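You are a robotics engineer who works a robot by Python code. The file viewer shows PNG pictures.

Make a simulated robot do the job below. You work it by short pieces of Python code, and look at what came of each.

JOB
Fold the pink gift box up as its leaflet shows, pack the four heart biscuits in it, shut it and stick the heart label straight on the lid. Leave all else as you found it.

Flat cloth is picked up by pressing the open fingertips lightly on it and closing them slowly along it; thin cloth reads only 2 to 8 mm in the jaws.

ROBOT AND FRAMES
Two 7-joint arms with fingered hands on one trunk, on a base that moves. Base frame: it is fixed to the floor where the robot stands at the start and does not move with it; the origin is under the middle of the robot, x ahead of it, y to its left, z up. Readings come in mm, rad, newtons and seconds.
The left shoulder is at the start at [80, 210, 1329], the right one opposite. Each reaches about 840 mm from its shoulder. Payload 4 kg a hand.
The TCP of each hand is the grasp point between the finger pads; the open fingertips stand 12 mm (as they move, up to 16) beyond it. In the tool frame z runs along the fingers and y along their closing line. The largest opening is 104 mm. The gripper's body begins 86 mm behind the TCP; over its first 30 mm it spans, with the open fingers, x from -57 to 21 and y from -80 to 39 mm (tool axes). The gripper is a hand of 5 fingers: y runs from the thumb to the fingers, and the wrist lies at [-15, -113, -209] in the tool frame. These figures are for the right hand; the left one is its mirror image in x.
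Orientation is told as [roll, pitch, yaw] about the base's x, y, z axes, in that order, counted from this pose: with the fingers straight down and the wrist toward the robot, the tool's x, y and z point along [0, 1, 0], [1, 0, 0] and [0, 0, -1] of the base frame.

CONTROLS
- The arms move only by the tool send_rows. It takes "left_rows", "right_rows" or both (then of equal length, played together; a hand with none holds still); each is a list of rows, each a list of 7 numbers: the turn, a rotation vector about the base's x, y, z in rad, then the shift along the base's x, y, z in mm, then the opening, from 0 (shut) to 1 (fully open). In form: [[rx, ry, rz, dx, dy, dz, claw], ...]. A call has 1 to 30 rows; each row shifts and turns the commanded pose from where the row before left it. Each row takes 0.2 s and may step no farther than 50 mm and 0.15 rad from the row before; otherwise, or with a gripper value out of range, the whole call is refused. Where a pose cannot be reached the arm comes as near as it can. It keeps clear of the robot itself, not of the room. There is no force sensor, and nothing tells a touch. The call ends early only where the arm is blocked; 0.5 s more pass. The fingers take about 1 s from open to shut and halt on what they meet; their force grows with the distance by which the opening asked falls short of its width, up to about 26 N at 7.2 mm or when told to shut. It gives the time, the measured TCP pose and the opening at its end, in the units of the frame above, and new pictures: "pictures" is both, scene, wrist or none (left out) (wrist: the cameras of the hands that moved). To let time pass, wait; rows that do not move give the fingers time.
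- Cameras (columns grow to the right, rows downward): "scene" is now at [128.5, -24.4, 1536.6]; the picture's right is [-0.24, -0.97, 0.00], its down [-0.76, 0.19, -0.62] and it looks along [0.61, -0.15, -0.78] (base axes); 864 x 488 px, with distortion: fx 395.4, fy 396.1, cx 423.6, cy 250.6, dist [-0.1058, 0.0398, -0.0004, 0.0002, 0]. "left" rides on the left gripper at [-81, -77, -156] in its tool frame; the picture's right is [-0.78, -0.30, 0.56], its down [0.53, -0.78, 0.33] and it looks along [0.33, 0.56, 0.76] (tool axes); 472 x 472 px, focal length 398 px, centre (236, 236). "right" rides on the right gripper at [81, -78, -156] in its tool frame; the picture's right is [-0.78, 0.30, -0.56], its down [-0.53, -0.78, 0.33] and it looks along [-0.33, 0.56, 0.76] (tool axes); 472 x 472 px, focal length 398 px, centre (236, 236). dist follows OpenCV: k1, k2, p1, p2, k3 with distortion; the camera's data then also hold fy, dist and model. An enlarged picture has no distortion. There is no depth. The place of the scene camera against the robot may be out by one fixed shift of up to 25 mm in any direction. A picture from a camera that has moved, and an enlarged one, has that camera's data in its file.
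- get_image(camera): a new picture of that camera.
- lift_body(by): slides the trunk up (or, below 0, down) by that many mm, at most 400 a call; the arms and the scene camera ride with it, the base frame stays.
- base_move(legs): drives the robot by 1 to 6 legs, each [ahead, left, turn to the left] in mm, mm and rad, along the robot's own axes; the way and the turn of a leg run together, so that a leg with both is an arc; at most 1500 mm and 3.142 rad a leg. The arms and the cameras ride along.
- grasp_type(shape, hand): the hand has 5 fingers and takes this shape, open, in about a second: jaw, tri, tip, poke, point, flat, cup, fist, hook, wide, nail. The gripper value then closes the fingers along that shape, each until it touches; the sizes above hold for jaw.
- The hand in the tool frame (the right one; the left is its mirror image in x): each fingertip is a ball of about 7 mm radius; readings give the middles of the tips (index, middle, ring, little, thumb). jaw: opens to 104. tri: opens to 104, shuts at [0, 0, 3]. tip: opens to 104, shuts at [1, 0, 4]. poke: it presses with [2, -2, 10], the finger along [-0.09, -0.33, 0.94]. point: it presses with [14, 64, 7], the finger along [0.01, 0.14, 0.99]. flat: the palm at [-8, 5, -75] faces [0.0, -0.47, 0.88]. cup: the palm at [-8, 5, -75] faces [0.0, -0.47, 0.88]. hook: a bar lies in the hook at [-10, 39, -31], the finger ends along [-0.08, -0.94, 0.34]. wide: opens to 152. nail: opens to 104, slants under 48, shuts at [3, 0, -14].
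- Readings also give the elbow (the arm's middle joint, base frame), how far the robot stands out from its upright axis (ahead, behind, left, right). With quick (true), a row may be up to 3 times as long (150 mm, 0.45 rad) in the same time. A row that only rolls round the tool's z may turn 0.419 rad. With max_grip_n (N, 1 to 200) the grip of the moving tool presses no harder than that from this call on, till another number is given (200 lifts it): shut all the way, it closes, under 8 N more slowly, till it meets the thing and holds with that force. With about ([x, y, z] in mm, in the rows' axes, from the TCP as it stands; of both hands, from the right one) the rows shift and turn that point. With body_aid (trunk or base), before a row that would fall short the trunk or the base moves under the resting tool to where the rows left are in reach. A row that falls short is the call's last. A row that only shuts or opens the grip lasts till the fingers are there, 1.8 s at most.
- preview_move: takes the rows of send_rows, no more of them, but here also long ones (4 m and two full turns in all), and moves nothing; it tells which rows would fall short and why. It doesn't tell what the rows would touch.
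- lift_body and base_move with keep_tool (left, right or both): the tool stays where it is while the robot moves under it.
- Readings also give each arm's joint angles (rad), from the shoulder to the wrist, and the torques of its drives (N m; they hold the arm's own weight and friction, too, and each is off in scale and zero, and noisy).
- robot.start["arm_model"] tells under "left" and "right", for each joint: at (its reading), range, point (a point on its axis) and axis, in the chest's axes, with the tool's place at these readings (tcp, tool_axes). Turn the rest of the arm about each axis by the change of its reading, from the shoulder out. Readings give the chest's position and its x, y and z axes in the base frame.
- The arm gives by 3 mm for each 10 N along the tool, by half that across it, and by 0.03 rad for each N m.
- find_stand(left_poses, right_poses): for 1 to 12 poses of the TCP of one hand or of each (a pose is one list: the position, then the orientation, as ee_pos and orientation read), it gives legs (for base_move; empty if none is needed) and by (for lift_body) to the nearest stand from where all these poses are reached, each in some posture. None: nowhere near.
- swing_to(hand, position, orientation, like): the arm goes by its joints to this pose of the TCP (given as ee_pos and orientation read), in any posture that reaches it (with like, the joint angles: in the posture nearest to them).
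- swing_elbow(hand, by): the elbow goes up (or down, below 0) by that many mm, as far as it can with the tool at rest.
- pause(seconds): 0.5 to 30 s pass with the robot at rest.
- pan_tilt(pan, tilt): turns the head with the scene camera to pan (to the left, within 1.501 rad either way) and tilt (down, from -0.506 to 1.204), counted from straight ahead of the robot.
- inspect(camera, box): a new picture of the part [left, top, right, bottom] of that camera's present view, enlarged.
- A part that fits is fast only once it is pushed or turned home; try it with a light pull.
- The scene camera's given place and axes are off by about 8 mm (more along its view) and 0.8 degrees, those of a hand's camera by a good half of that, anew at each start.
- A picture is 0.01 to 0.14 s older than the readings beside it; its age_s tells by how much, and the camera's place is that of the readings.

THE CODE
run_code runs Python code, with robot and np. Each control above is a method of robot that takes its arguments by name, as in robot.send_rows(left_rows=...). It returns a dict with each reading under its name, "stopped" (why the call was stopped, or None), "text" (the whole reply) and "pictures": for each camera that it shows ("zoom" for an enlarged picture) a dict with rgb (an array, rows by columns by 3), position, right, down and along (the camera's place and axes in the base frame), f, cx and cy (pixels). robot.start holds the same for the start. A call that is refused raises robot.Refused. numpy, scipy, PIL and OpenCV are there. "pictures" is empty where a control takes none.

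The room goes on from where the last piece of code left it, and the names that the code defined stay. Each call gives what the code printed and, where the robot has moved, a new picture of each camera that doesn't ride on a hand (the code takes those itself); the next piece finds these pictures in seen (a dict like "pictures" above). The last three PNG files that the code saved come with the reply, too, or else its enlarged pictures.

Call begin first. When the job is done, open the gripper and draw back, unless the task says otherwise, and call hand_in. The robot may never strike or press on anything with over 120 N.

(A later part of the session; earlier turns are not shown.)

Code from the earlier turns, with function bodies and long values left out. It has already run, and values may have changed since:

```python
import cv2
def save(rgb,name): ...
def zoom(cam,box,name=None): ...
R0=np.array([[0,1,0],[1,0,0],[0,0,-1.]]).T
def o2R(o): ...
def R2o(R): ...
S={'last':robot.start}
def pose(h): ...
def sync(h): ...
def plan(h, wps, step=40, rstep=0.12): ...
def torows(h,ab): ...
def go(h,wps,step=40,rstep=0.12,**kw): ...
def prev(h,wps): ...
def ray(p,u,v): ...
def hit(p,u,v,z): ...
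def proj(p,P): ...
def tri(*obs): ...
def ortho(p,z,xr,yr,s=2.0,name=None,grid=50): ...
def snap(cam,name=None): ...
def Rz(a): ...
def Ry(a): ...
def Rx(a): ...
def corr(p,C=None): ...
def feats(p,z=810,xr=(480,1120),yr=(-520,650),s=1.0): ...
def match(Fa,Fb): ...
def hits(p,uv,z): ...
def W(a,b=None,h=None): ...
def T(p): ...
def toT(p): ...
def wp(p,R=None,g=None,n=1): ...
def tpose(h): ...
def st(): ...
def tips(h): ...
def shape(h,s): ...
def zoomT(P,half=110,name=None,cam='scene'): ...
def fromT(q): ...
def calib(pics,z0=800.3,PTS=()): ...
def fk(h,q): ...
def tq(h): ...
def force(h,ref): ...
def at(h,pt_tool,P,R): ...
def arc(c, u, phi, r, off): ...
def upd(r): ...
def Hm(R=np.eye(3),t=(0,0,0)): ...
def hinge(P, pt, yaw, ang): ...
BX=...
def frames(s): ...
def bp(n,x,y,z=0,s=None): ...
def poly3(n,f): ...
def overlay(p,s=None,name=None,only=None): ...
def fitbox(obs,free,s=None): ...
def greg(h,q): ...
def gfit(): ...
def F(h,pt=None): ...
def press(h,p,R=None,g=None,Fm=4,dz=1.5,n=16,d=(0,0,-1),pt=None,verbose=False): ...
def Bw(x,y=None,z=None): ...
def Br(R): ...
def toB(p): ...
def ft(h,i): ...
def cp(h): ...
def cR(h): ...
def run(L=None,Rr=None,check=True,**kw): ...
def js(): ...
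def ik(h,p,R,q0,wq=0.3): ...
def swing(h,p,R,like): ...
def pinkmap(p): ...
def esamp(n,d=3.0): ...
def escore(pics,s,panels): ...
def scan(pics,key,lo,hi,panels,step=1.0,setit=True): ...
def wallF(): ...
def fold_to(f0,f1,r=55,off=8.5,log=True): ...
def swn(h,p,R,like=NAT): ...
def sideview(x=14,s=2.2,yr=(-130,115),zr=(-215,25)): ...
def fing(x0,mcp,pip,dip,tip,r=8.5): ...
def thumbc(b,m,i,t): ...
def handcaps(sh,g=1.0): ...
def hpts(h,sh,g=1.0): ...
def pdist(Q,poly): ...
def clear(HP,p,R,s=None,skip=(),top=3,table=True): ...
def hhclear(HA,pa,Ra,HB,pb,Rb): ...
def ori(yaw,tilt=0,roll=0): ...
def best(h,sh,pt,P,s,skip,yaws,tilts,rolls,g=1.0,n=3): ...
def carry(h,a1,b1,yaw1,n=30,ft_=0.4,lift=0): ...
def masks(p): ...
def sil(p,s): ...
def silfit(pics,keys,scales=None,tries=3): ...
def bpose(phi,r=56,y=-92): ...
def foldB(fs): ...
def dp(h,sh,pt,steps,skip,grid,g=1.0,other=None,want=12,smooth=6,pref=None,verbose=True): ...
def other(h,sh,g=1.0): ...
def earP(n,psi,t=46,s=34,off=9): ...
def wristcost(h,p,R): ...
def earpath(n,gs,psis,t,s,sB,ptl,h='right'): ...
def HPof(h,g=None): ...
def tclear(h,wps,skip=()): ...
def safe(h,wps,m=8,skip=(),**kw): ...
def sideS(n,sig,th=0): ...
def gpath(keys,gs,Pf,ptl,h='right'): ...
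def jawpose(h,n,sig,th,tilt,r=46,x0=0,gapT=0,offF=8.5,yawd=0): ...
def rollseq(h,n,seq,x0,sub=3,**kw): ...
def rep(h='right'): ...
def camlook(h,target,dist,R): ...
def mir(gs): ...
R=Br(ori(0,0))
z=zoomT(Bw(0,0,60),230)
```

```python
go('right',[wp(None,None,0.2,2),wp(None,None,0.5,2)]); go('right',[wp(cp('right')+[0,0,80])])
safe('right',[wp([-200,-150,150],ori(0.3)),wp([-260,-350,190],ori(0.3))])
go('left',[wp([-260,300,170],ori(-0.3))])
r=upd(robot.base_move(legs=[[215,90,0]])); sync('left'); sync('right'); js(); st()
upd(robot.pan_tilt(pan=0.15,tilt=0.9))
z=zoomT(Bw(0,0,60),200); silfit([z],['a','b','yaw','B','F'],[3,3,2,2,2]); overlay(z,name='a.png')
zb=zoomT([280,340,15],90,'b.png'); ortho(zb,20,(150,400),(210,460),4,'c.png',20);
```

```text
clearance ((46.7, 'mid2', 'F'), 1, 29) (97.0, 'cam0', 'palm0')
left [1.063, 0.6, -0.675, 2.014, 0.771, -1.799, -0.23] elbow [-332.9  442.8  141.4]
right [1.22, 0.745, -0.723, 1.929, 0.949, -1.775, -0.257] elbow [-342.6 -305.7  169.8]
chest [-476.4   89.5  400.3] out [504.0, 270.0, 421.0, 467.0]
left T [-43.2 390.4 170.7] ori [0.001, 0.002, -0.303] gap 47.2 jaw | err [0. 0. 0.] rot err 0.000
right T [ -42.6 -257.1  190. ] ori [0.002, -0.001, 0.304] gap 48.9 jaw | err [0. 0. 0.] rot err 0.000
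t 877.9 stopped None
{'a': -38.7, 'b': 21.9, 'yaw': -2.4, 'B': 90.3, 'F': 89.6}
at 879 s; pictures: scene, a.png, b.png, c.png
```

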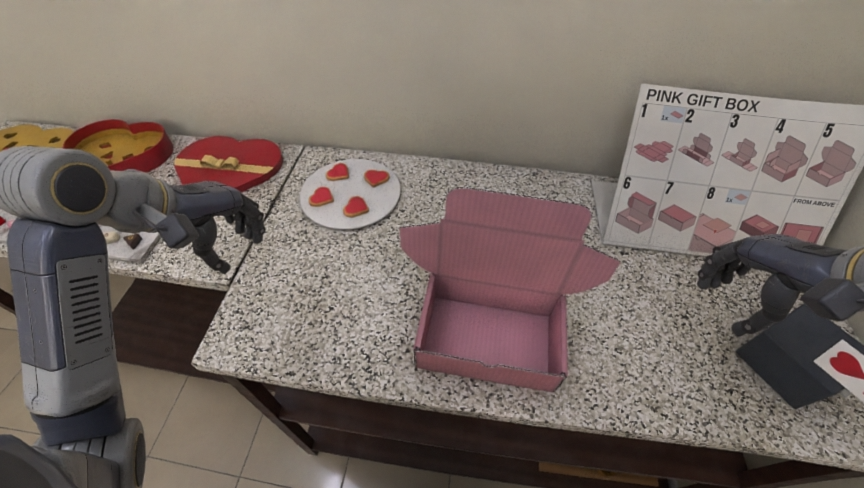

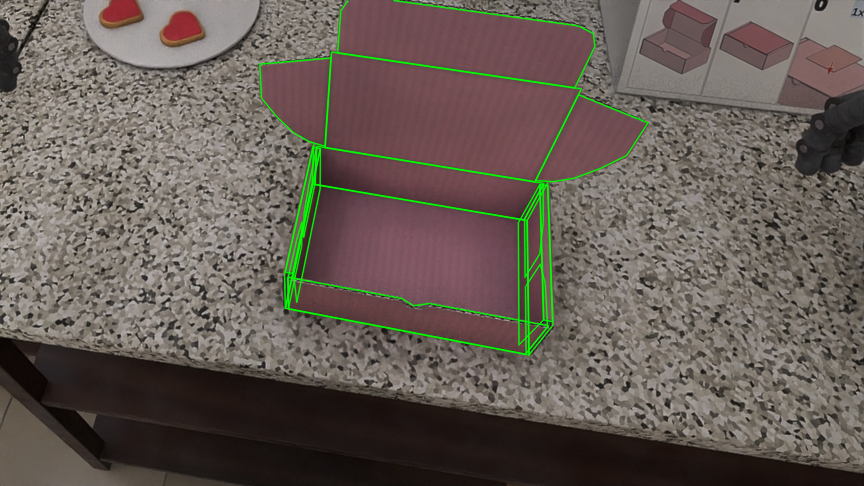

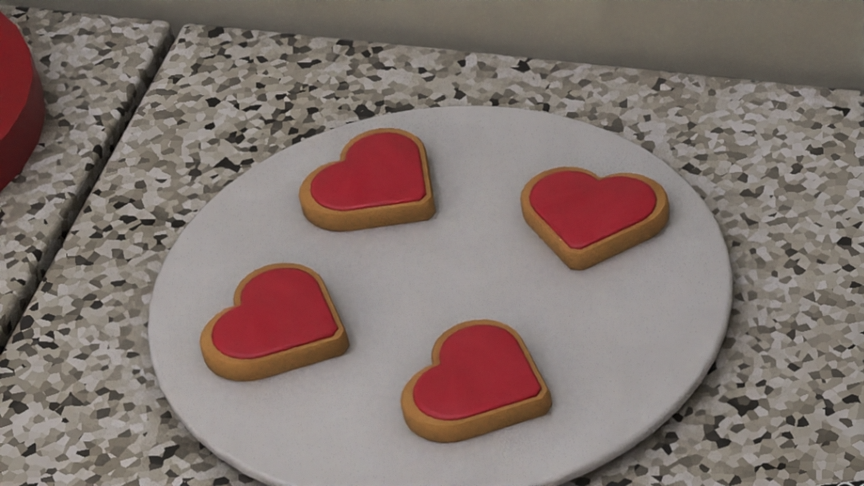

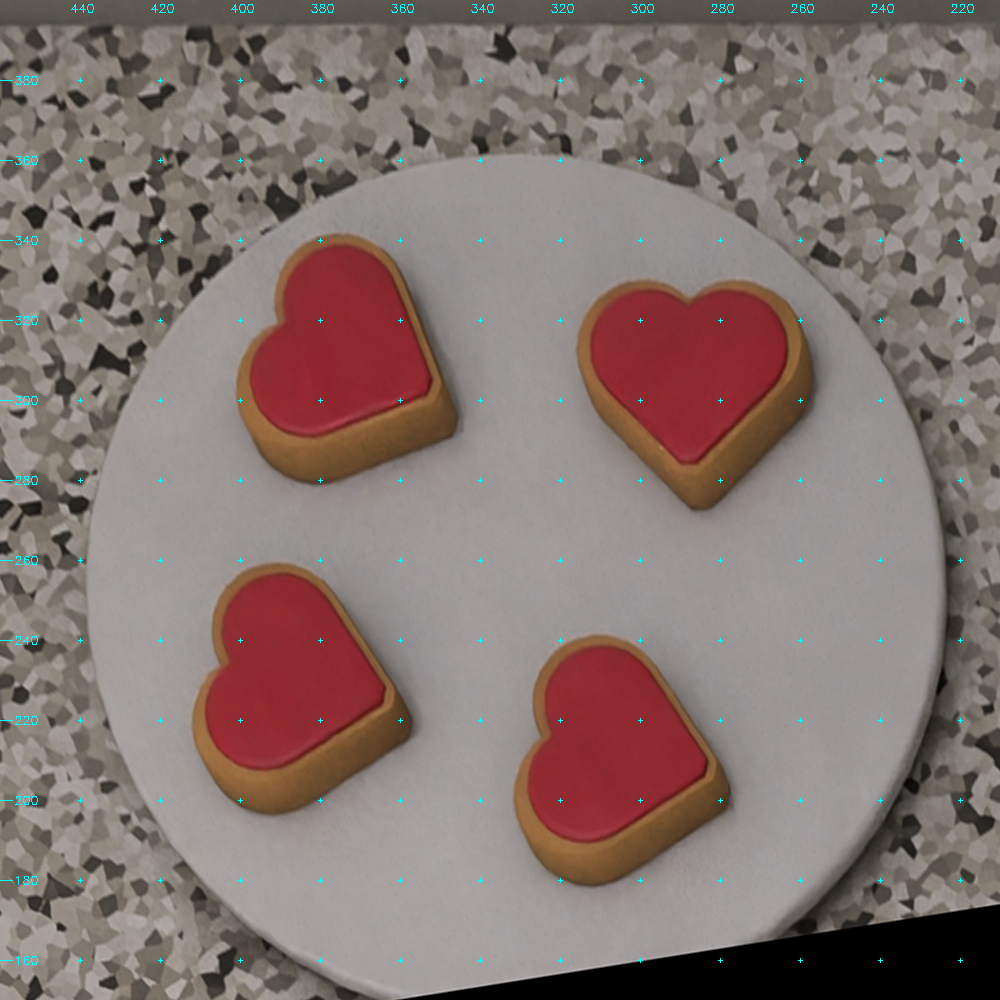

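```python
Rl=ori(0.1,-0.1); pl_=camlook('left',[265,335,15],340,Rl); print(pl_)
safe('left',[wp(pl_,Rl,0.8)],m=15); wb=toT(snap('left','a.png')); js()
def redblobs(p,zh,xr=(150,380),yr=(220,450),s=4):
    im=ortho(p,zh,xr,yr,s,None,0).astype(float); m=((im[...,0]-im[...,1])/(im[...,0]+im[...,1]+10)>0.38).astype(np.uint8)
    n,lab,stt,cen=cv2.connectedComponentsWithStats(m); out=[]
    for i in range(1,n):
        if stt[i,4]>600*s*s:
            c=max(cv2.findContours((lab==i).astype(np.uint8),cv2.RETR_EXTERNAL,cv2.CHAIN_APPROX_NONE)[0],key=len)[:,0]
            P=np.c_[xr[1]-c[:,1]/s,yr[1]-c[:,0]/s]; C=np.array([xr[1]-cen[i,1]/s,yr[1]-cen[i,0]/s]); r=np.linalg.norm(P-C,axis=1)
            # symmetry axis
            bestv=None
            for a in np.arange(0,360,1.0):
                u=np.array([np.cos(np.radians(a)),np.sin(np.radians(a))]); v=np.array([-u[1],u[0]]); Q=(P-C)[::4]; M=Q-2*np.outer(Q@v,v)
                e=np.linalg.norm(M[:,None]-Q[None],axis=2).min(1).mean()
                ax=Q[np.abs(Q@v)<3]@u
                if len(ax) and ax.max()>-ax.min() and (bestv is None or e<bestv[0]): bestv=(e,a)
            out.append((C,bestv[1],stt[i,4]/s/s))
    return out
A=redblobs(zb,20); B_=redblobs(wb,20)
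for C,a,ar in A:
    for C2,a2,ar2 in B_:
        if np.linalg.norm(C-C2)<25:
            X,e=tri((zb,*proj(zb,[*C,20])[0]),(wb,*proj(wb,[*C2,20])[0])); print(C,a,round(ar),C2,a2,round(ar2),'->',X,e)
```

```text
[118.8 392.3 115. ]
clearance ((99.3, 'th2', 'table'), 11, 12) (473.6, 'cam0', 'cam0')
left [0.728, 0.688, -0.712, 1.545, 0.349, -1.318, 0.173] elbow [-272.3  427.6  160.6]
right [1.22, 0.745, -0.721, 1.93, 0.949, -1.775, -0.257] elbow [-346.5 -305.7  171.8]
chest [-474.3   89.9  400.1] out [667.0, 270.0, 400.0, 467.0]
[313.2 375.4] 246.0 1480 [308.7 372.9] 247.0 1418 -> [304.6 371.9  25.5] [1.6, 1.6]
[309.2 287.9] 180.0 1490 [304.4 286. ] 180.0 1459 -> [303.2 286.2  23.2] [1.6, 1.6]
[231.3 388.5] 257.0 1485 [227.  385.7] 259.0 1432 -> [210.1 377.8  41. ] [0.5, 0.5]
[213.2 307.9] 258.0 1486 [209.1 305.5] 259.0 1452 -> [204.  304.9  28.4] [1.0, 1.0]
at 880 s; pictures: scene, a.png
```

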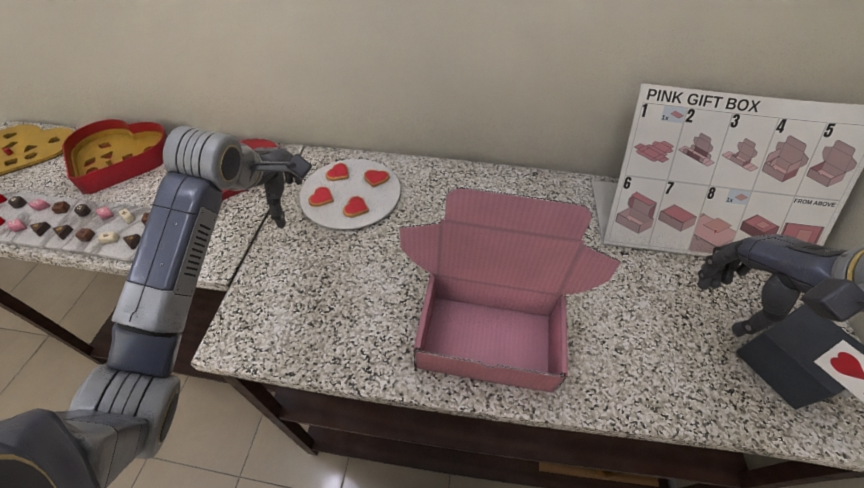

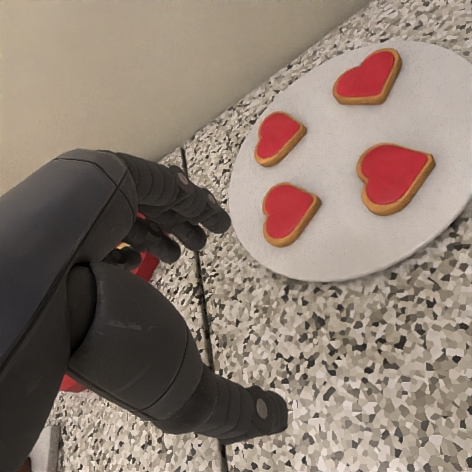

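```python
WB=[wb]
for Rl,d in ((ori(-0.5,0.1),300),(ori(0.5,0.15),300)):
    pl_=camlook('left',[260,335,15],d,Rl); print(pl_)
    try: safe('left',[wp(pl_,Rl,0.8)],m=15); WB.append(toT(snap('left')))
    except RuntimeError as e: print(e)
save(np.hstack([w['rgb'] for w in WB]),'a.png')
BL_=[redblobs(w,18) for w in WB]; BIS=[]
for C,a,ar in redblobs(zb,18):
    obs=[(w,*proj(w,[*C2,18])[0]) for w,bl in zip(WB,BL_) for C2,a2,ar2 in bl if np.linalg.norm(C-C2)<25 and ar2>1330]
    X,e=tri(*obs); X2,e2=tri((zb,*proj(zb,[*C,18])[0]),*obs); print(C,a,'->',X,e,X2,e2); BIS.append((X,a))
```

```text
[210.6 444.9 106.8]
clearance ((90.5, 'mid2', 'table'), 7, 8) (497.7, 'cam0', 'cam0')
[145.  355.  111.5]
clearance ((90.7, 'mid2', 'table'), 0, 11) (475.9, 'cam0', 'ind0')
[315.5 376.4] 246.0 -> [313.6 374.5  16.2] [0.4, 0.4, 0.8] [312.3 374.4  18.6] [2.0, 1.4, 0.9, 0.6]
[311.4 288.5] 180.0 -> [309.2 285.8  16.1] [0.2, 0.5, 0.7] [307.1 286.5  19.5] [2.1, 1.5, 1.0, 1.1]
[233.2 389.5] 258.0 -> [230.4 387.6  16.2] [0.5, 0.4, 0.7] [229.4 387.2  19.3] [2.0, 1.7, 1.0, 0.7]
[215.1 308.6] 259.0 -> [211.9 305.9  16.3] [0.4, 0.4, 0.5] [210.8 306.4  20. ] [2.0, 1.6, 1.2, 1.0]
at 884 s; pictures: scene, a.png
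```

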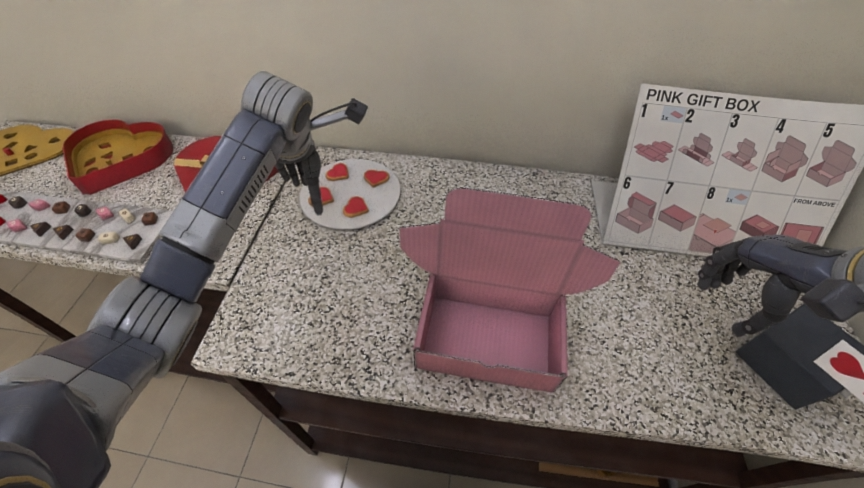

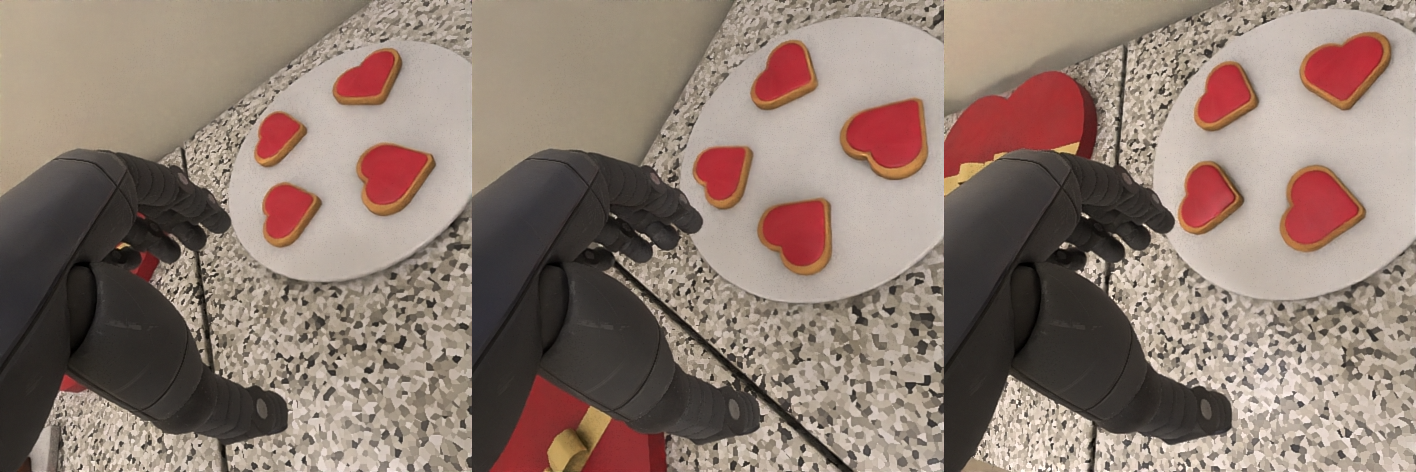

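```python
go('left',[wp([100,380,130],ori(-0.2))]); shape('left','tip')
for g in (0.75,0.55):
    go('left',[wp(None,None,g,3)]); print(g,S['last']['left_fingertips'][0],S['last']['left_fingertips'][4],S['last']['left_finger_gap'])
HT=hpts('left','tip',0.68)
def leanR(yaw,lean): return Rz(yaw)@Rx(lean)@R0
for nm,(x,y) in dict(backL=(42,42),backR=(42,-42),frontL=(-13,42),frontR=(-13,-42)).items():
    for lean in (0,0.25,0.45):
        res=[]
        for yaw in (-1.57,-1.35,-1.1,-0.8,-0.5):
            R=Br(leanR(yaw,lean)); p=Bw(x,y,13)-R@[0,0,3]
            c=clear(HT,p,R,None,[('ind2','base'),('th2','base'),('ind2','table'),('th2','table')],1)[0]; res.append((yaw,c[0],c[1],c[2]))
        print(nm,lean,res)
R=leanR(-0.42,0.45); print(R@[15,-113,-209])
```

```text
0.75 [-0.7, 46.1, 4.2] [-0.1, -46.9, 3.4] 78.1
0.55 [-0.1, 36.2, 4.1] [0.0, -36.4, 2.6] 56.0
backL 0 [(-1.57, -22.2, 'wrist0', 'LL'), (-1.35, -15.2, 'palm2', 'Lid'), (-1.1, -15.5, 'palm3', 'Lid'), (-0.8, -15.0, 'palm2', 'Lid'), (-0.5, -15.5, 'palm2', 'Lid')]
backL 0.25 [(-1.57, -9.7, 'lit0', 'Lid'), (-1.35, -12.9, 'palm3', 'Lid'), (-1.1, -15.8, 'palm3', 'Lid'), (-0.8, -14.2, 'palm3', 'Lid'), (-0.5, -15.0, 'palm3', 'Lid')]
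backL 0.45 [(-1.57, -2.5, 'lit0', 'Lid'), (-1.35, -6.6, 'lit0', 'Lid'), (-1.1, -10.1, 'lit0', 'Lid'), (-0.8, -9.7, 'lit0', 'Lid'), (-0.5, -10.0, 'mid0', 'B')]
backR 0 [(-1.57, -39.9, 'wrist1', 'Tk'), (-1.35, -34.2, 'wrist1', 'Tk'), (-1.1, -15.5, 'palm3', 'Lid'), (-0.8, -15.0, 'palm2', 'Lid'), (-0.5, -15.5, 'palm2', 'Lid')]
backR 0.25 [(-1.57, -9.7, 'lit0', 'Lid'), (-1.35, -12.9, 'palm3', 'Lid'), (-1.1, -15.8, 'palm3', 'Lid'), (-0.8, -14.2, 'palm3', 'Lid'), (-0.5, -15.0, 'palm3', 'Lid')]
backR 0.45 [(-1.57, -2.5, 'lit0', 'Lid'), (-1.35, -6.6, 'lit0', 'Lid'), (-1.1, -10.1, 'lit0', 'Lid'), (-0.8, -9.7, 'lit0', 'Lid'), (-0.5, -10.0, 'mid0', 'B')]
frontL 0 [(-1.57, 2.4, 'th1', 'SL3'), (-1.35, 3.4, 'th1', 'SL3'), (-1.1, 7.2, 'th1', 'SL3'), (-0.8, 12.2, 'th0', 'F'), (-0.5, 4.3, 'th1', 'F')]
frontL 0.25 [(-1.57, 2.3, 'th1', 'SL3'), (-1.35, 4.7, 'th1', 'SL3'), (-1.1, 9.8, 'th1', 'SL3'), (-0.8, 2.8, 'th0', 'F'), (-0.5, -1.7, 'th0', 'F')]
frontL 0.45 [(-1.57, 2.3, 'th1', 'SL3'), (-1.35, 5.6, 'th0', 'F'), (-1.1, -0.3, 'th0', 'F'), (-0.8, -4.6, 'th0', 'F'), (-0.5, -6.5, 'th0', 'F')]
frontR 0 [(-1.57, -4.9, 'wrist1', 'Tk'), (-1.35, 2.1, 'ind1', 'SR3'), (-1.1, 4.5, 'ind1', 'SR3'), (-0.8, 10.9, 'ind1', 'SR3'), (-0.5, 4.3, 'th1', 'F')]
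frontR 0.25 [(-1.57, 2.3, 'ind1', 'SR3'), (-1.35, 0.9, 'ind0', 'SR3'), (-1.1, 0.8, 'ind0', 'SR3'), (-0.8, 2.8, 'th0', 'F'), (-0.5, -1.7, 'th0', 'F')]
frontR 0.45 [(-1.57, 2.2, 'ind1', 'SR3'), (-1.35, -0.8, 'ind0', 'SR3'), (-1.1, -2.6, 'ind0', 'SR3'), (-0.8, -4.6, 'th0', 'F'), (-0.5, -6.5, 'th0', 'F')]
[-134.7  -24.6  194.7]
at 890 s; pictures: scene
```

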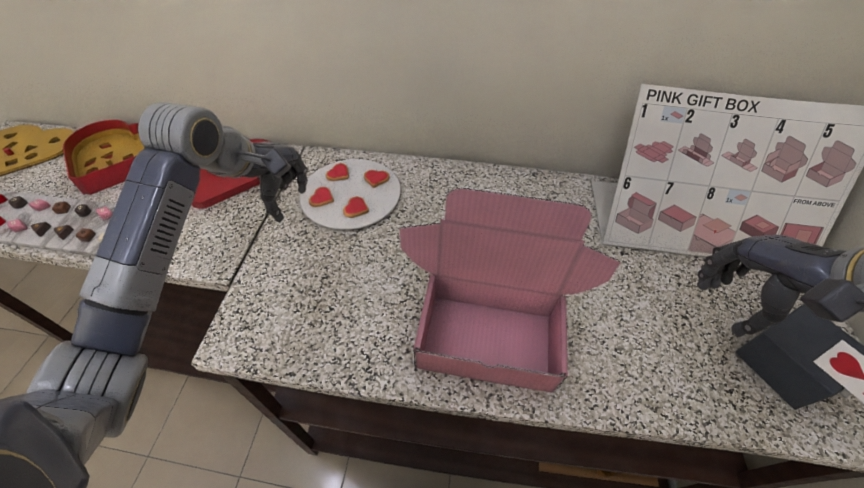

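```python
run(plan('left',[wp([100,380,200],ori(-0.2),0.72)]),plan('right',[wp([-100,-250,260],ori(0.3))]))
upd(robot.lift_body(by=-80)); upd(robot.base_move(legs=[[15,0,0]])); sync('left'); sync('right'); js()
BI={1:(np.array([313.6,374.5]),246),2:(np.array([309.2,285.8]),180),3:(np.array([230.4,387.6]),258),4:(np.array([211.9,305.9]),259)}
def pick(k,lean,mode='lobes'):
    C,al=BI[k]; u=np.array([np.cos(np.radians(al)),np.sin(np.radians(al))]); v=np.array([-u[1],u[0]])
    if mode=='lobes': c=C-3.5*u; yaw=np.radians(al+90-360)
    else:
        d=(-u+v)/np.sqrt(2); lob=C-3.5*u+11.5*v; c=lob+d*(17.5-25.7); yaw=np.arctan2(d[1],d[0])
    R=leanR(yaw,lean); P=np.array([*c,0])-R@[0,0,3.5]
    go('left',[wp(P+[0,0,90],R,0.72),wp(P+[0,0,36],R,0.72)]); go('left',[wp(None,None,0.72,1)])
    w=toT(snap('left')); t=tips('left')[[0,4]]; print('yaw',round(yaw,2),'tips',t.ravel(),'mid',t.mean(0),'want',c)
    return P,R,w
P,R,w=pick(4,0); 
def showtips(w,h,zh,name):
    im=np.ascontiguousarray(w['rgb']).copy()
    for t in tips(h)[[0,4]]:
        for zz_,col in ((t[2],(0,255,0)),(zh,(0,255,255))): cv2.circle(im,tuple(int(x) for x in proj(w,[t[0],t[1],zh if col[2] else t[2]])[0]),3,col,-1)
    save(cv2.resize(im,None,fx=1.5,fy=1.5),name)
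showtips(w,'left',14,'a.png')
pc=press('left',P+[0,0,22],Fm=1.5,dz=1.2,n=9,verbose=True); print(tips('left')[[0,4]]); snap('left','b.png');
```

```text
left [0.775, 0.983, -0.742, 1.531, 0.759, -1.553, 0.009] elbow [-224.8  482.4  139.8]
right [1.438, 1.03, -0.785, 2.08, 1.33, -1.817, -0.005] elbow [-361.7 -369.9  155.2]
chest [-459.4   88.6  320.1] out [635.0, 270.0, 457.0, 529.0]
yaw -0.19 tips [256.4 300.9  37.7 168.5 317.4  39.1] mid [212.5 309.1  38.4] want [212.6 309.3]
  cmd [212.6 309.3  24.3] at [213.8 308.7  25.1] F [-1.3  0.2  1.9]
  cmd [212.6 309.3  23.1] at [212.8 310.1  22.7] F [-1.4  0.4  2.1]
  cmd [212.6 309.3  21.9] at [212.  308.5  23.1] F [-1.6  0.2  2.3]
  cmd [212.6 309.3  20.7] at [213.3 309.1  21. ] F [-0.7  0.1  1.3]
  cmd [212.6 309.3  19.5] at [211.8 308.7  21.5] F [-1.1  0.1  2.8]
  cmd [212.6 309.3  18.3] at [211.8 308.7  21.4] F [-2.1  0.7  5.2]
press left cmd [212.6 309.3  18.3] at [211.8 308.7  21.4] F [-2.1  0.7  5.2] f0 [-0.5  0.1  1.4]
[[256.  299.4  17.5]
 [167.3 316.9  18.9]]
at 900 s; pictures: scene, a.png, b.png
```

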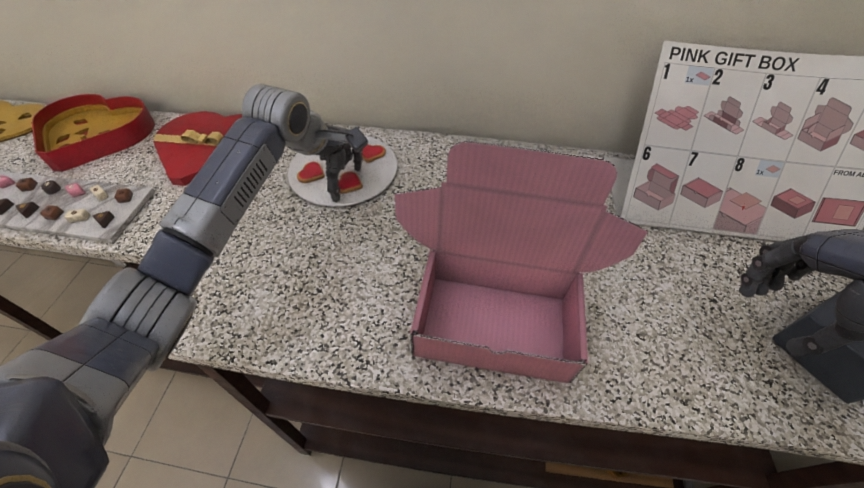

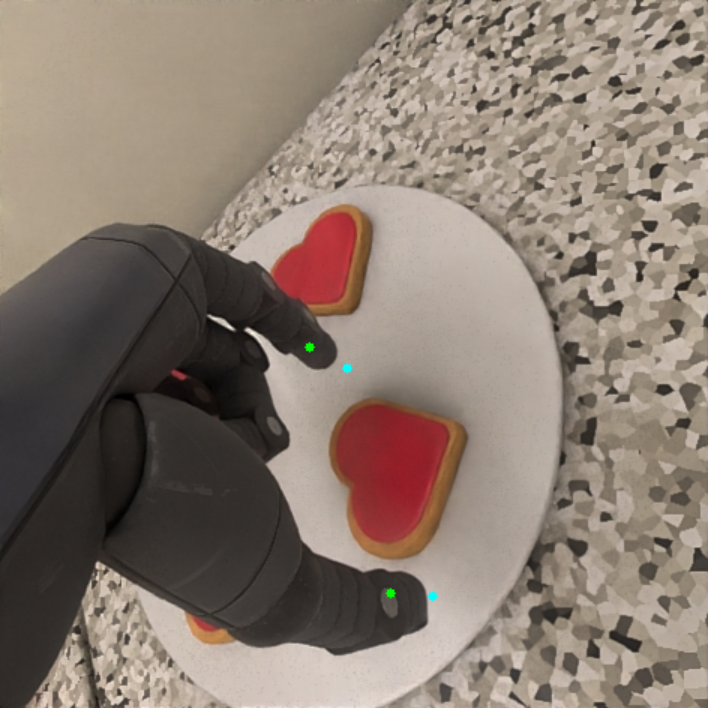

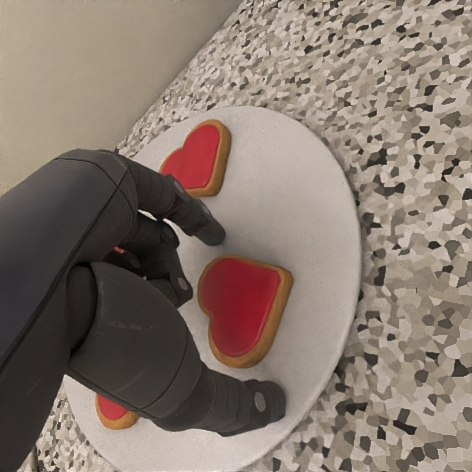

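```python
go('left',[wp(pc+[0,0,1.2])]); go('left',[wp(None,None,0.6,2),wp(None,None,0.4,3),wp(None,None,0.4,2)],max_grip_n=6); print(S['last']['left_finger_gap'],tips('left')[[0,4]].ravel())
ims=[snap('left')['rgb']]
go('left',[wp(pc+[0,0,9],None,None,2),wp(pc+[0,0,35],None,None,3)]); print(S['last']['left_finger_gap'],tips('left')[[0,4]].ravel())
ims.append(snap('left')['rgb']); save(np.hstack(ims),'a.png'); zoomT(tips('left')[[0,4]].mean(0),55,'b.png');
```

```text
52.3 [245.7 304.1  18.  178.5 315.   18.5]
52.5 [246.2 301.8  51.3 179.7 315.6  52.4]
at 904 s; pictures: scene, a.png, b.png
```

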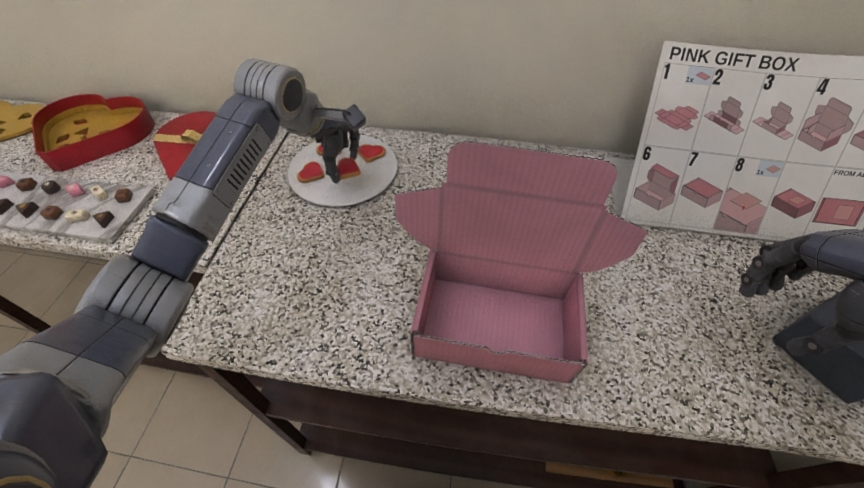

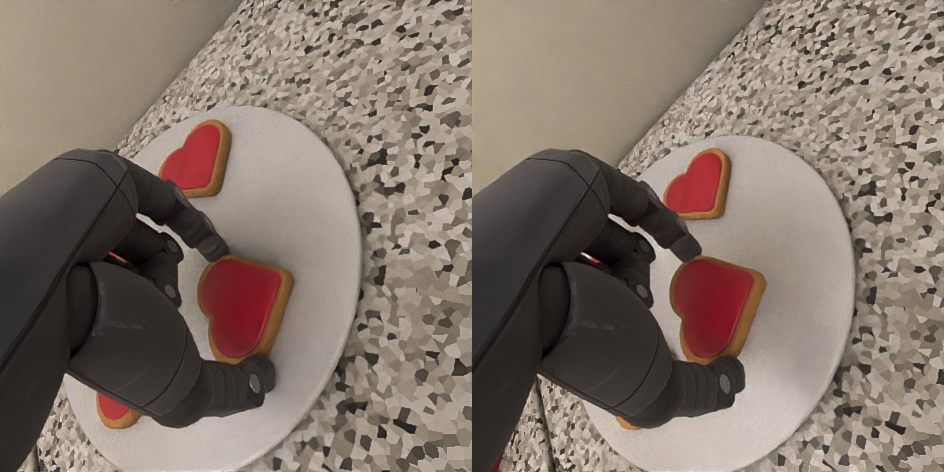

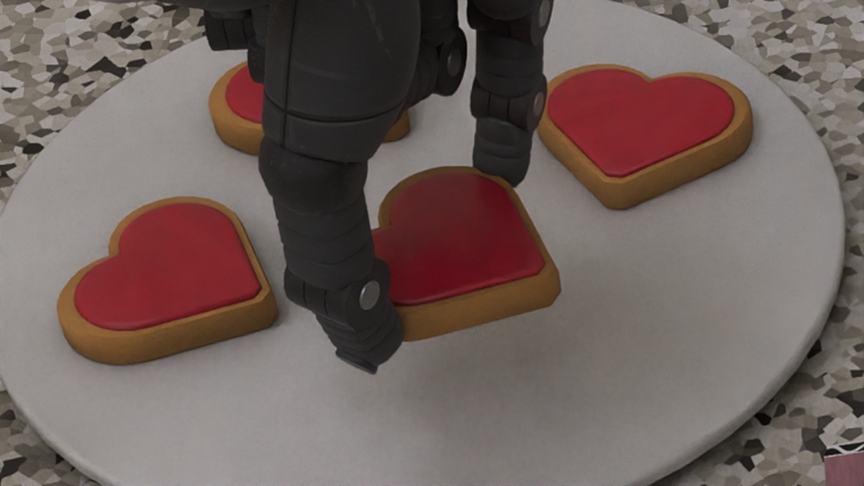

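```python
def place(x,y,yaw,lean,gopen=0.64):
    R=Br(leanR(yaw,lean)); P=Bw(x,y,0)-R@[0,0,3.5]; c=cp('left')
    w=[wp([c[0],c[1],110]),wp([20,330,120],Br(leanR(yaw*0.6,lean))),wp([P[0]-25,230,120],R),wp(P+[-20,0,112],R),wp(P+[-3,0,75],R),wp(P+[0,0,24],R,None,4)]
    safe('left',w,m=0,step=25,rstep=0.08)
    print('gap',S['last']['left_finger_gap'])
    pc=press('left',P+[0,0,17],Fm=1.5,dz=1.2,n=8)
    go('left',[wp(pc+[0,0,0.8]),wp(None,None,gopen,3),wp(None,None,gopen,1)])
    go('left',[wp(P+[0,0,30],None,None,2),wp(P+[-3,0,75],R),wp(P+[-20,0,112],R),wp([P[0]-25,230,120],R),wp([20,350,120],Br(leanR(yaw*0.6,lean)))])
    z=zoomT(Bw(0,0,20),110); return z
z=place(-16,-39,-1.3,0); save(z['rgb'],'a.png')
```

```text
clearance ((11.8, 'ind0', 'SR3'), 50, 51) (162.2, 'ind0', 'ind2')
gap 52.3
press left cmd [-56.3 -16.4  12.1] at [-56.1 -17.2  15.2] F [-0.1  1.3  4.9] f0 [-0.4  0.7  0.7]
at 923 s; pictures: scene, a.png
```

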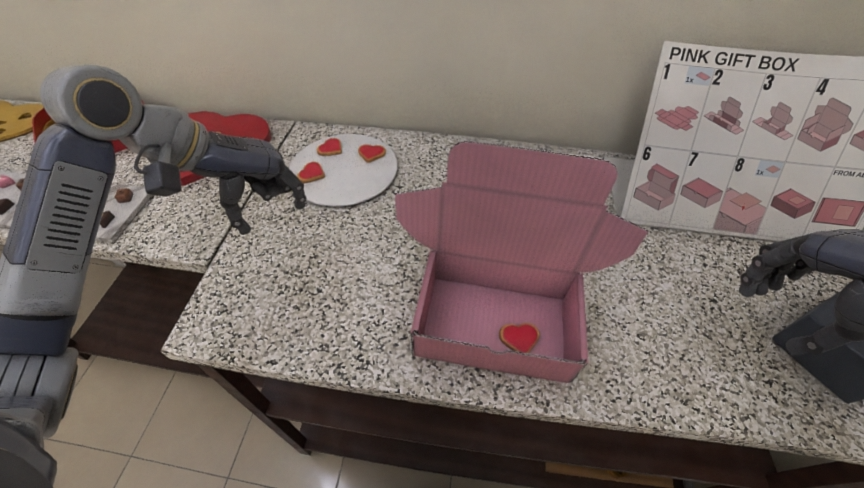

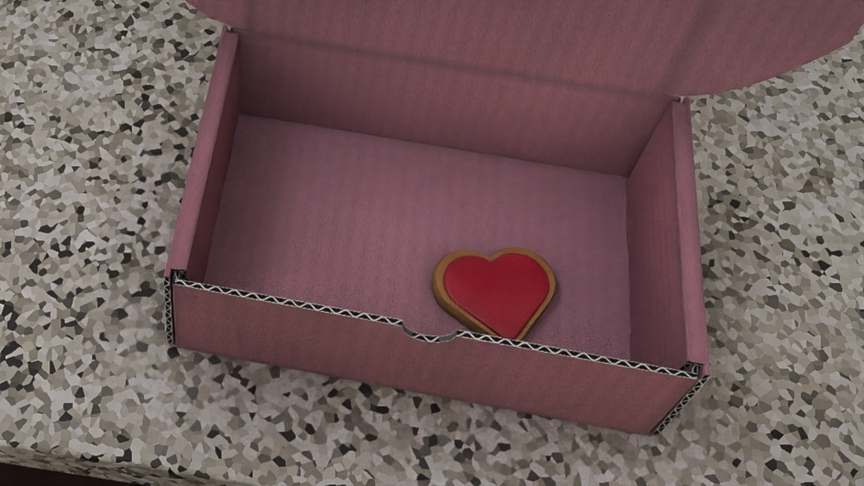

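```python
def grab(P,name='a.png'):
    pc=press('left',P+[0,0,21.5],Fm=1.5,dz=1.2,n=9)
    go('left',[wp(pc+[0,0,1.2])]); go('left',[wp(None,None,0.6,2),wp(None,None,0.35,3),wp(None,None,0.35,2)],max_grip_n=6); g0=S['last']['left_finger_gap']
    ims=[snap('left')['rgb']]
    go('left',[wp(pc+[0,0,9],None,None,2),wp(pc+[0,0,35],None,None,3)]); print('gap',g0,S['last']['left_finger_gap'])
    ims.append(snap('left')['rgb']); save(np.hstack(ims),name)
    assert S['last']['left_finger_gap']>42
go('left',[wp([130,400,120],ori(-0.2),0.72)])
P,R,w=pick(3,0); grab(P)
z=place(-16,45,-1.25,0); save(z['rgb'],'b.png')
```

```text
yaw -0.21 tips [275.4 383.   36.3 187.1 401.8  36.8] mid [231.3 392.4  36.5] want [231.1 391. ]
press left cmd [231.1 391.   20.2] at [229.8 391.2  20.3] F [-1.3  0.3  3.4] f0 [-0.4  0.2  1.7]
gap 52.4 52.0
clearance ((8.9, 'th0', 'SL2'), 46, 47) (246.8, 'ind0', 'ind1')
gap 51.5
press left cmd [-52.8  67.5  13.3] at [-53.2  69.4  14.1] F [-0.3  0.6  2.4] f0 [-0.4  0.4  0.1]
at 951 s; pictures: scene, a.png, b.png
```

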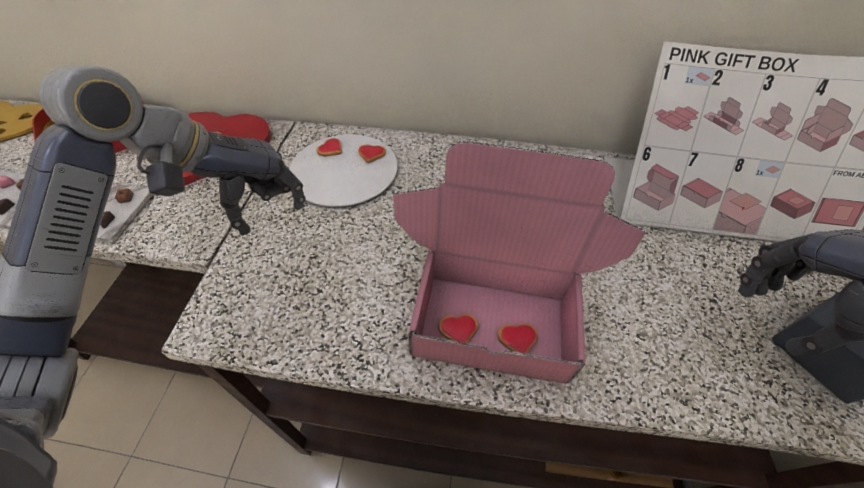

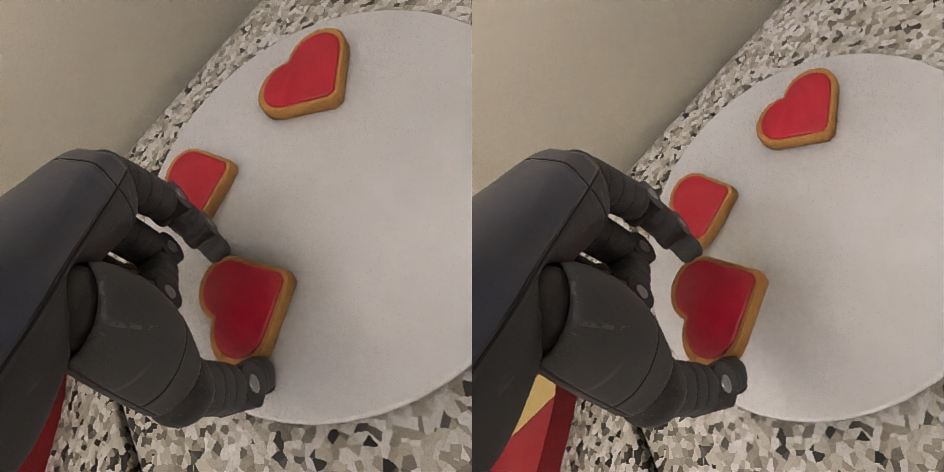

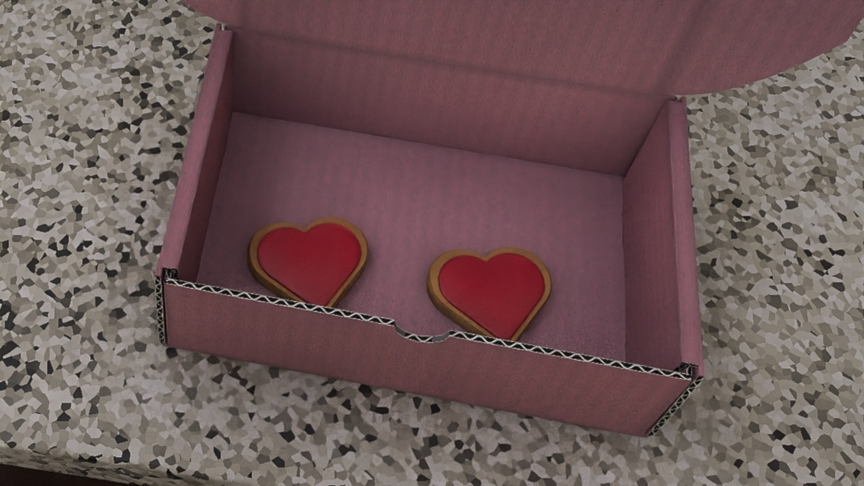

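```python
zf=zoomT(Bw(0,0,80),200); silfit([zf],['a','b','yaw'],[2,2,1])
def orthoB(p,h,name,s=4,xr=(-90,90),yr=(-130,130)):
    q=dict(p); Rb=Rz(np.radians(BX['yaw'])); q['position']=toB(p['position'])
    for k in ('right','down','along'): q[k]=p[k]@Rb
    return ortho(q,h,xr,yr,s,name,20)
orthoB(z,11,'c.png')
go('left',[wp([180,400,120],leanR(-0.4,0.5),0.72)])
P,R,w=pick(1,0.5); showtips(w,'left',14,'b.png')
```

```text
{'a': -39.3, 'b': 24.7, 'yaw': -2.6}
yaw -0.42 tips [355.4 361.8  35.9 274.3 398.1  38. ] mid [314.9 380.   37. ] want [315.  377.7]
at 955 s; pictures: scene, c.png, b.png
```

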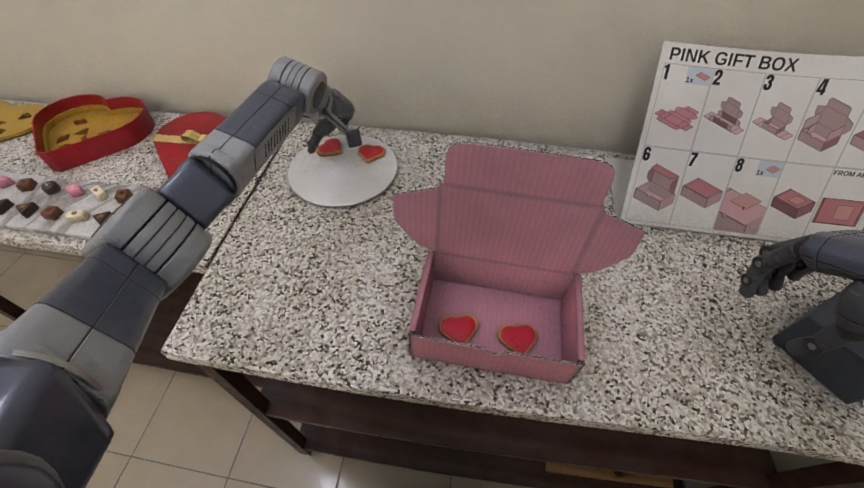

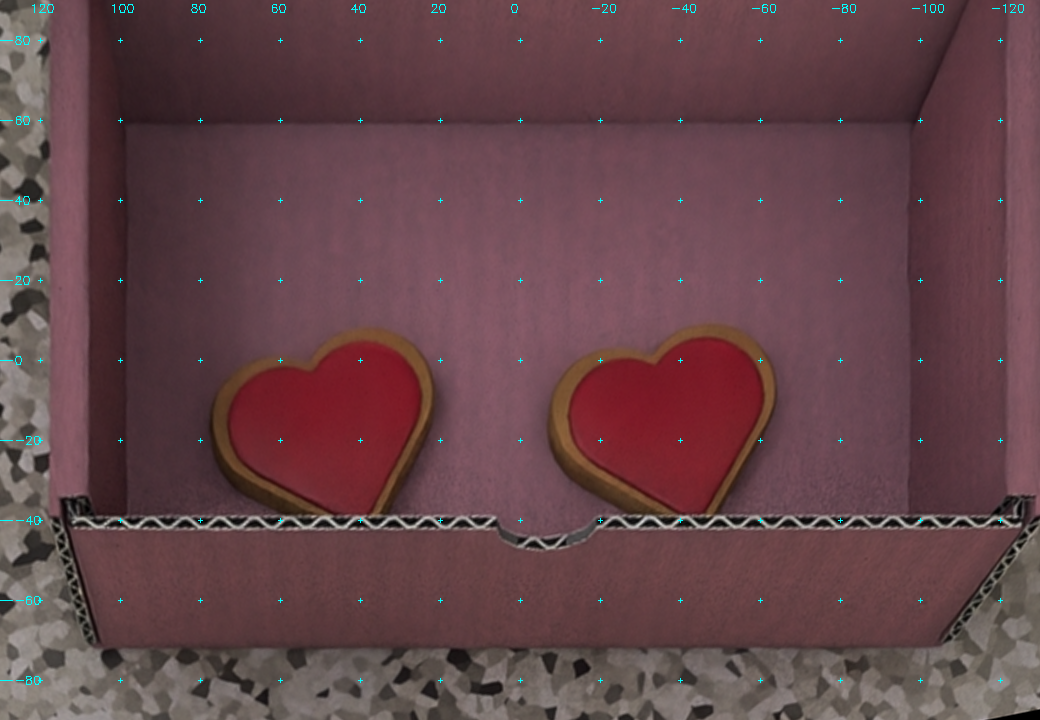

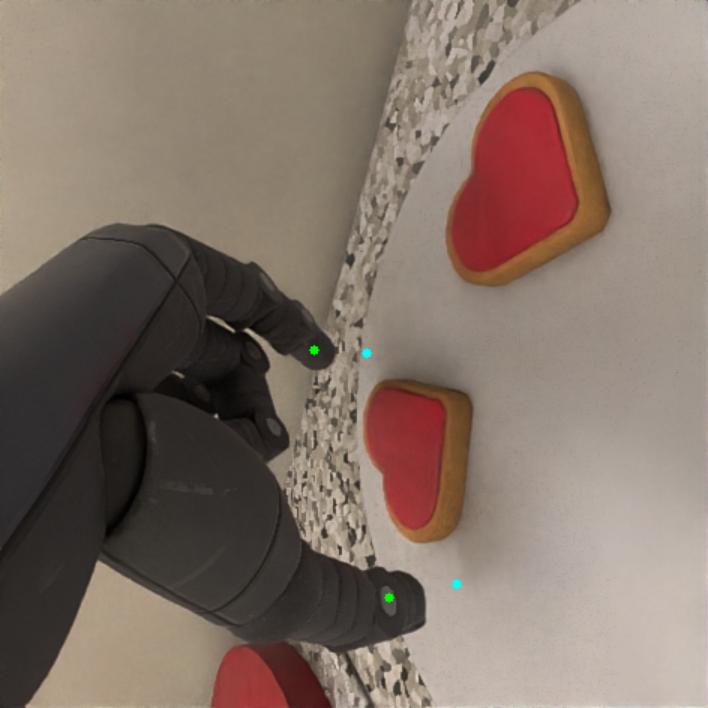

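```python
P=P+[-1.5,-2,0]
pc=press('left',P+[0,0,21],Fm=1.5,dz=1.2,n=9)
go('left',[wp(pc+[0,0,1.2])]); go('left',[wp(None,None,0.6,2),wp(None,None,0.35,3),wp(None,None,0.35,2)],max_grip_n=6); g0=S['last']['left_finger_gap']
ims=[snap('left')['rgb']]
go('left',[wp(pc+[0,0,9],None,None,2),wp(pc+[0,0,35],None,None,3)]); print('gap',g0,S['last']['left_finger_gap'])
ims.append(snap('left')['rgb']); save(np.hstack(ims),'a.png')
HT=hpts('left','tip',0.62)
for x,y in ((39,38),(39,-36),(29,-40),(29,40)):
    print((x,y),[(yaw,clear(HT,Bw(x,y,13)-Br(leanR(yaw,0.5))@[0,0,3],Br(leanR(yaw,0.5)),None,[('ind2','base'),('th2','base'),('ind2','table'),('th2','table')],1)[0]) for yaw in (-1.85,-1.7,-1.57,-1.45)])
```

```text
press left cmd [312.8 374.2  18.1] at [313.  373.7  21.4] F [-3.  -0.5  5.8] f0 [-1.6 -0.8  2.5]
gap 52.0 52.3
(39, 38) [(-1.85, (2.6, 'th0', 'SL3')), (-1.7, (5.1, 'th0', 'SL3')), (-1.57, (3.6, 'lit0', 'Lid')), (-1.45, (1.2, 'lit0', 'Lid'))]
(39, -36) [(-1.85, (7.5, 'lit1', 'Lid')), (-1.7, (6.4, 'lit0', 'Lid')), (-1.57, (3.6, 'lit0', 'Lid')), (-1.45, (1.2, 'lit0', 'Lid'))]
(29, -40) [(-1.85, (11.5, 'ind1', 'SR3')), (-1.7, (8.2, 'ind1', 'SR3')), (-1.57, (5.8, 'ind0', 'SR3')), (-1.45, (3.1, 'ind0', 'SR3'))]
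(29, 40) [(-1.85, (0.6, 'th0', 'SL3')), (-1.7, (3.1, 'th0', 'SL3')), (-1.57, (5.9, 'th1', 'SL3')), (-1.45, (7.6, 'th1', 'SL3'))]
at 962 s; pictures: scene, a.png
```

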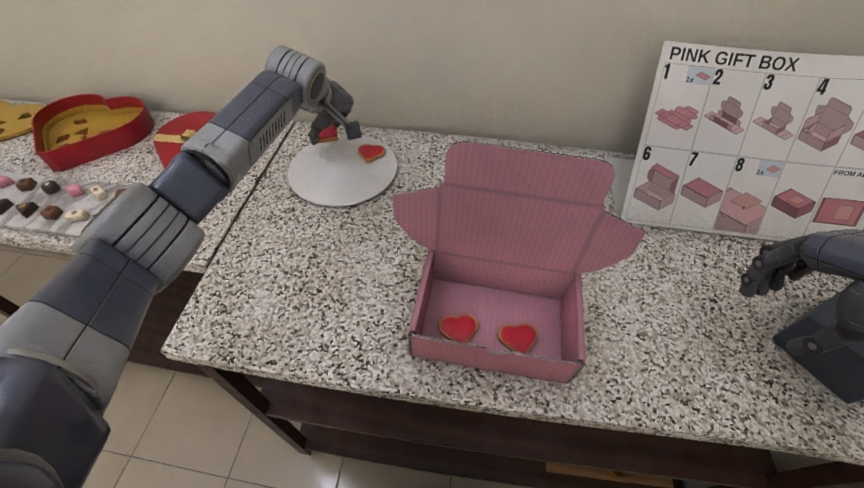

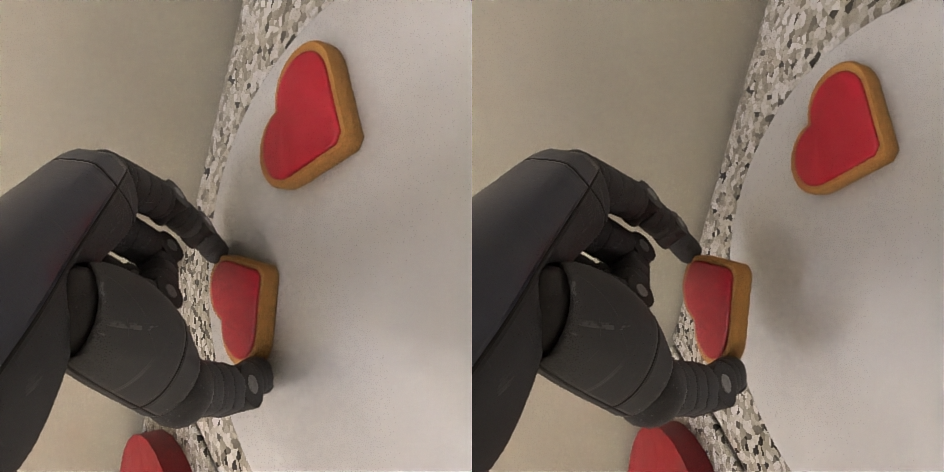

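```python
def place(x,y,yaw,lean,gopen=0.62):
    R=Br(leanR(yaw,lean)); P=Bw(x,y,0)-R@[0,0,3.5]; c=cp('left')
    w=[wp([c[0],c[1],110]),wp([50,400,120],Br(leanR(-0.9,lean))),wp([P[0]-30,260,120],R),wp(P+[-28,0,112],R),wp(P+[-10,0,65],R),wp(P+[-1,0,24],R,None,4)]
    safe('left',w,m=0,step=25,rstep=0.08)
    print('gap',S['last']['left_finger_gap']); snap('left','b.png')
    pc=press('left',P+[0,0,17],Fm=1.5,dz=1.2,n=8)
    go('left',[wp(pc+[0,0,0.8]),wp(None,None,gopen,3),wp(None,None,gopen,1)])
    go('left',[wp(P+[-1,0,30],None,None,2),wp(P+[-10,0,65],R),wp(P+[-28,0,112],R),wp([P[0]-30,260,120],R),wp([50,400,120],Br(leanR(-0.9,lean)))])
    z=zoomT(Bw(0,0,20),110); return z
z=place(40,-39,-1.78,0.5); zf=zoomT(Bw(0,0,80),200); silfit([zf],['a','b','yaw'],[2,2,1]); orthoB(z,11,'a.png');
```

```text
clearance ((7.8, 'lit1', 'Lid'), 59, 60) (171.5, 'ring0', 'ind1')
gap 51.9
press left cmd [ -2.7 -15.7  11.7] at [ -4.  -14.9  14.3] F [-1.2  1.9  4.9] f0 [-0.1 -0.  -0.3]
{'a': -39.4, 'b': 24.8, 'yaw': -2.5}
at 982 s; pictures: scene, b.png, a.png
```

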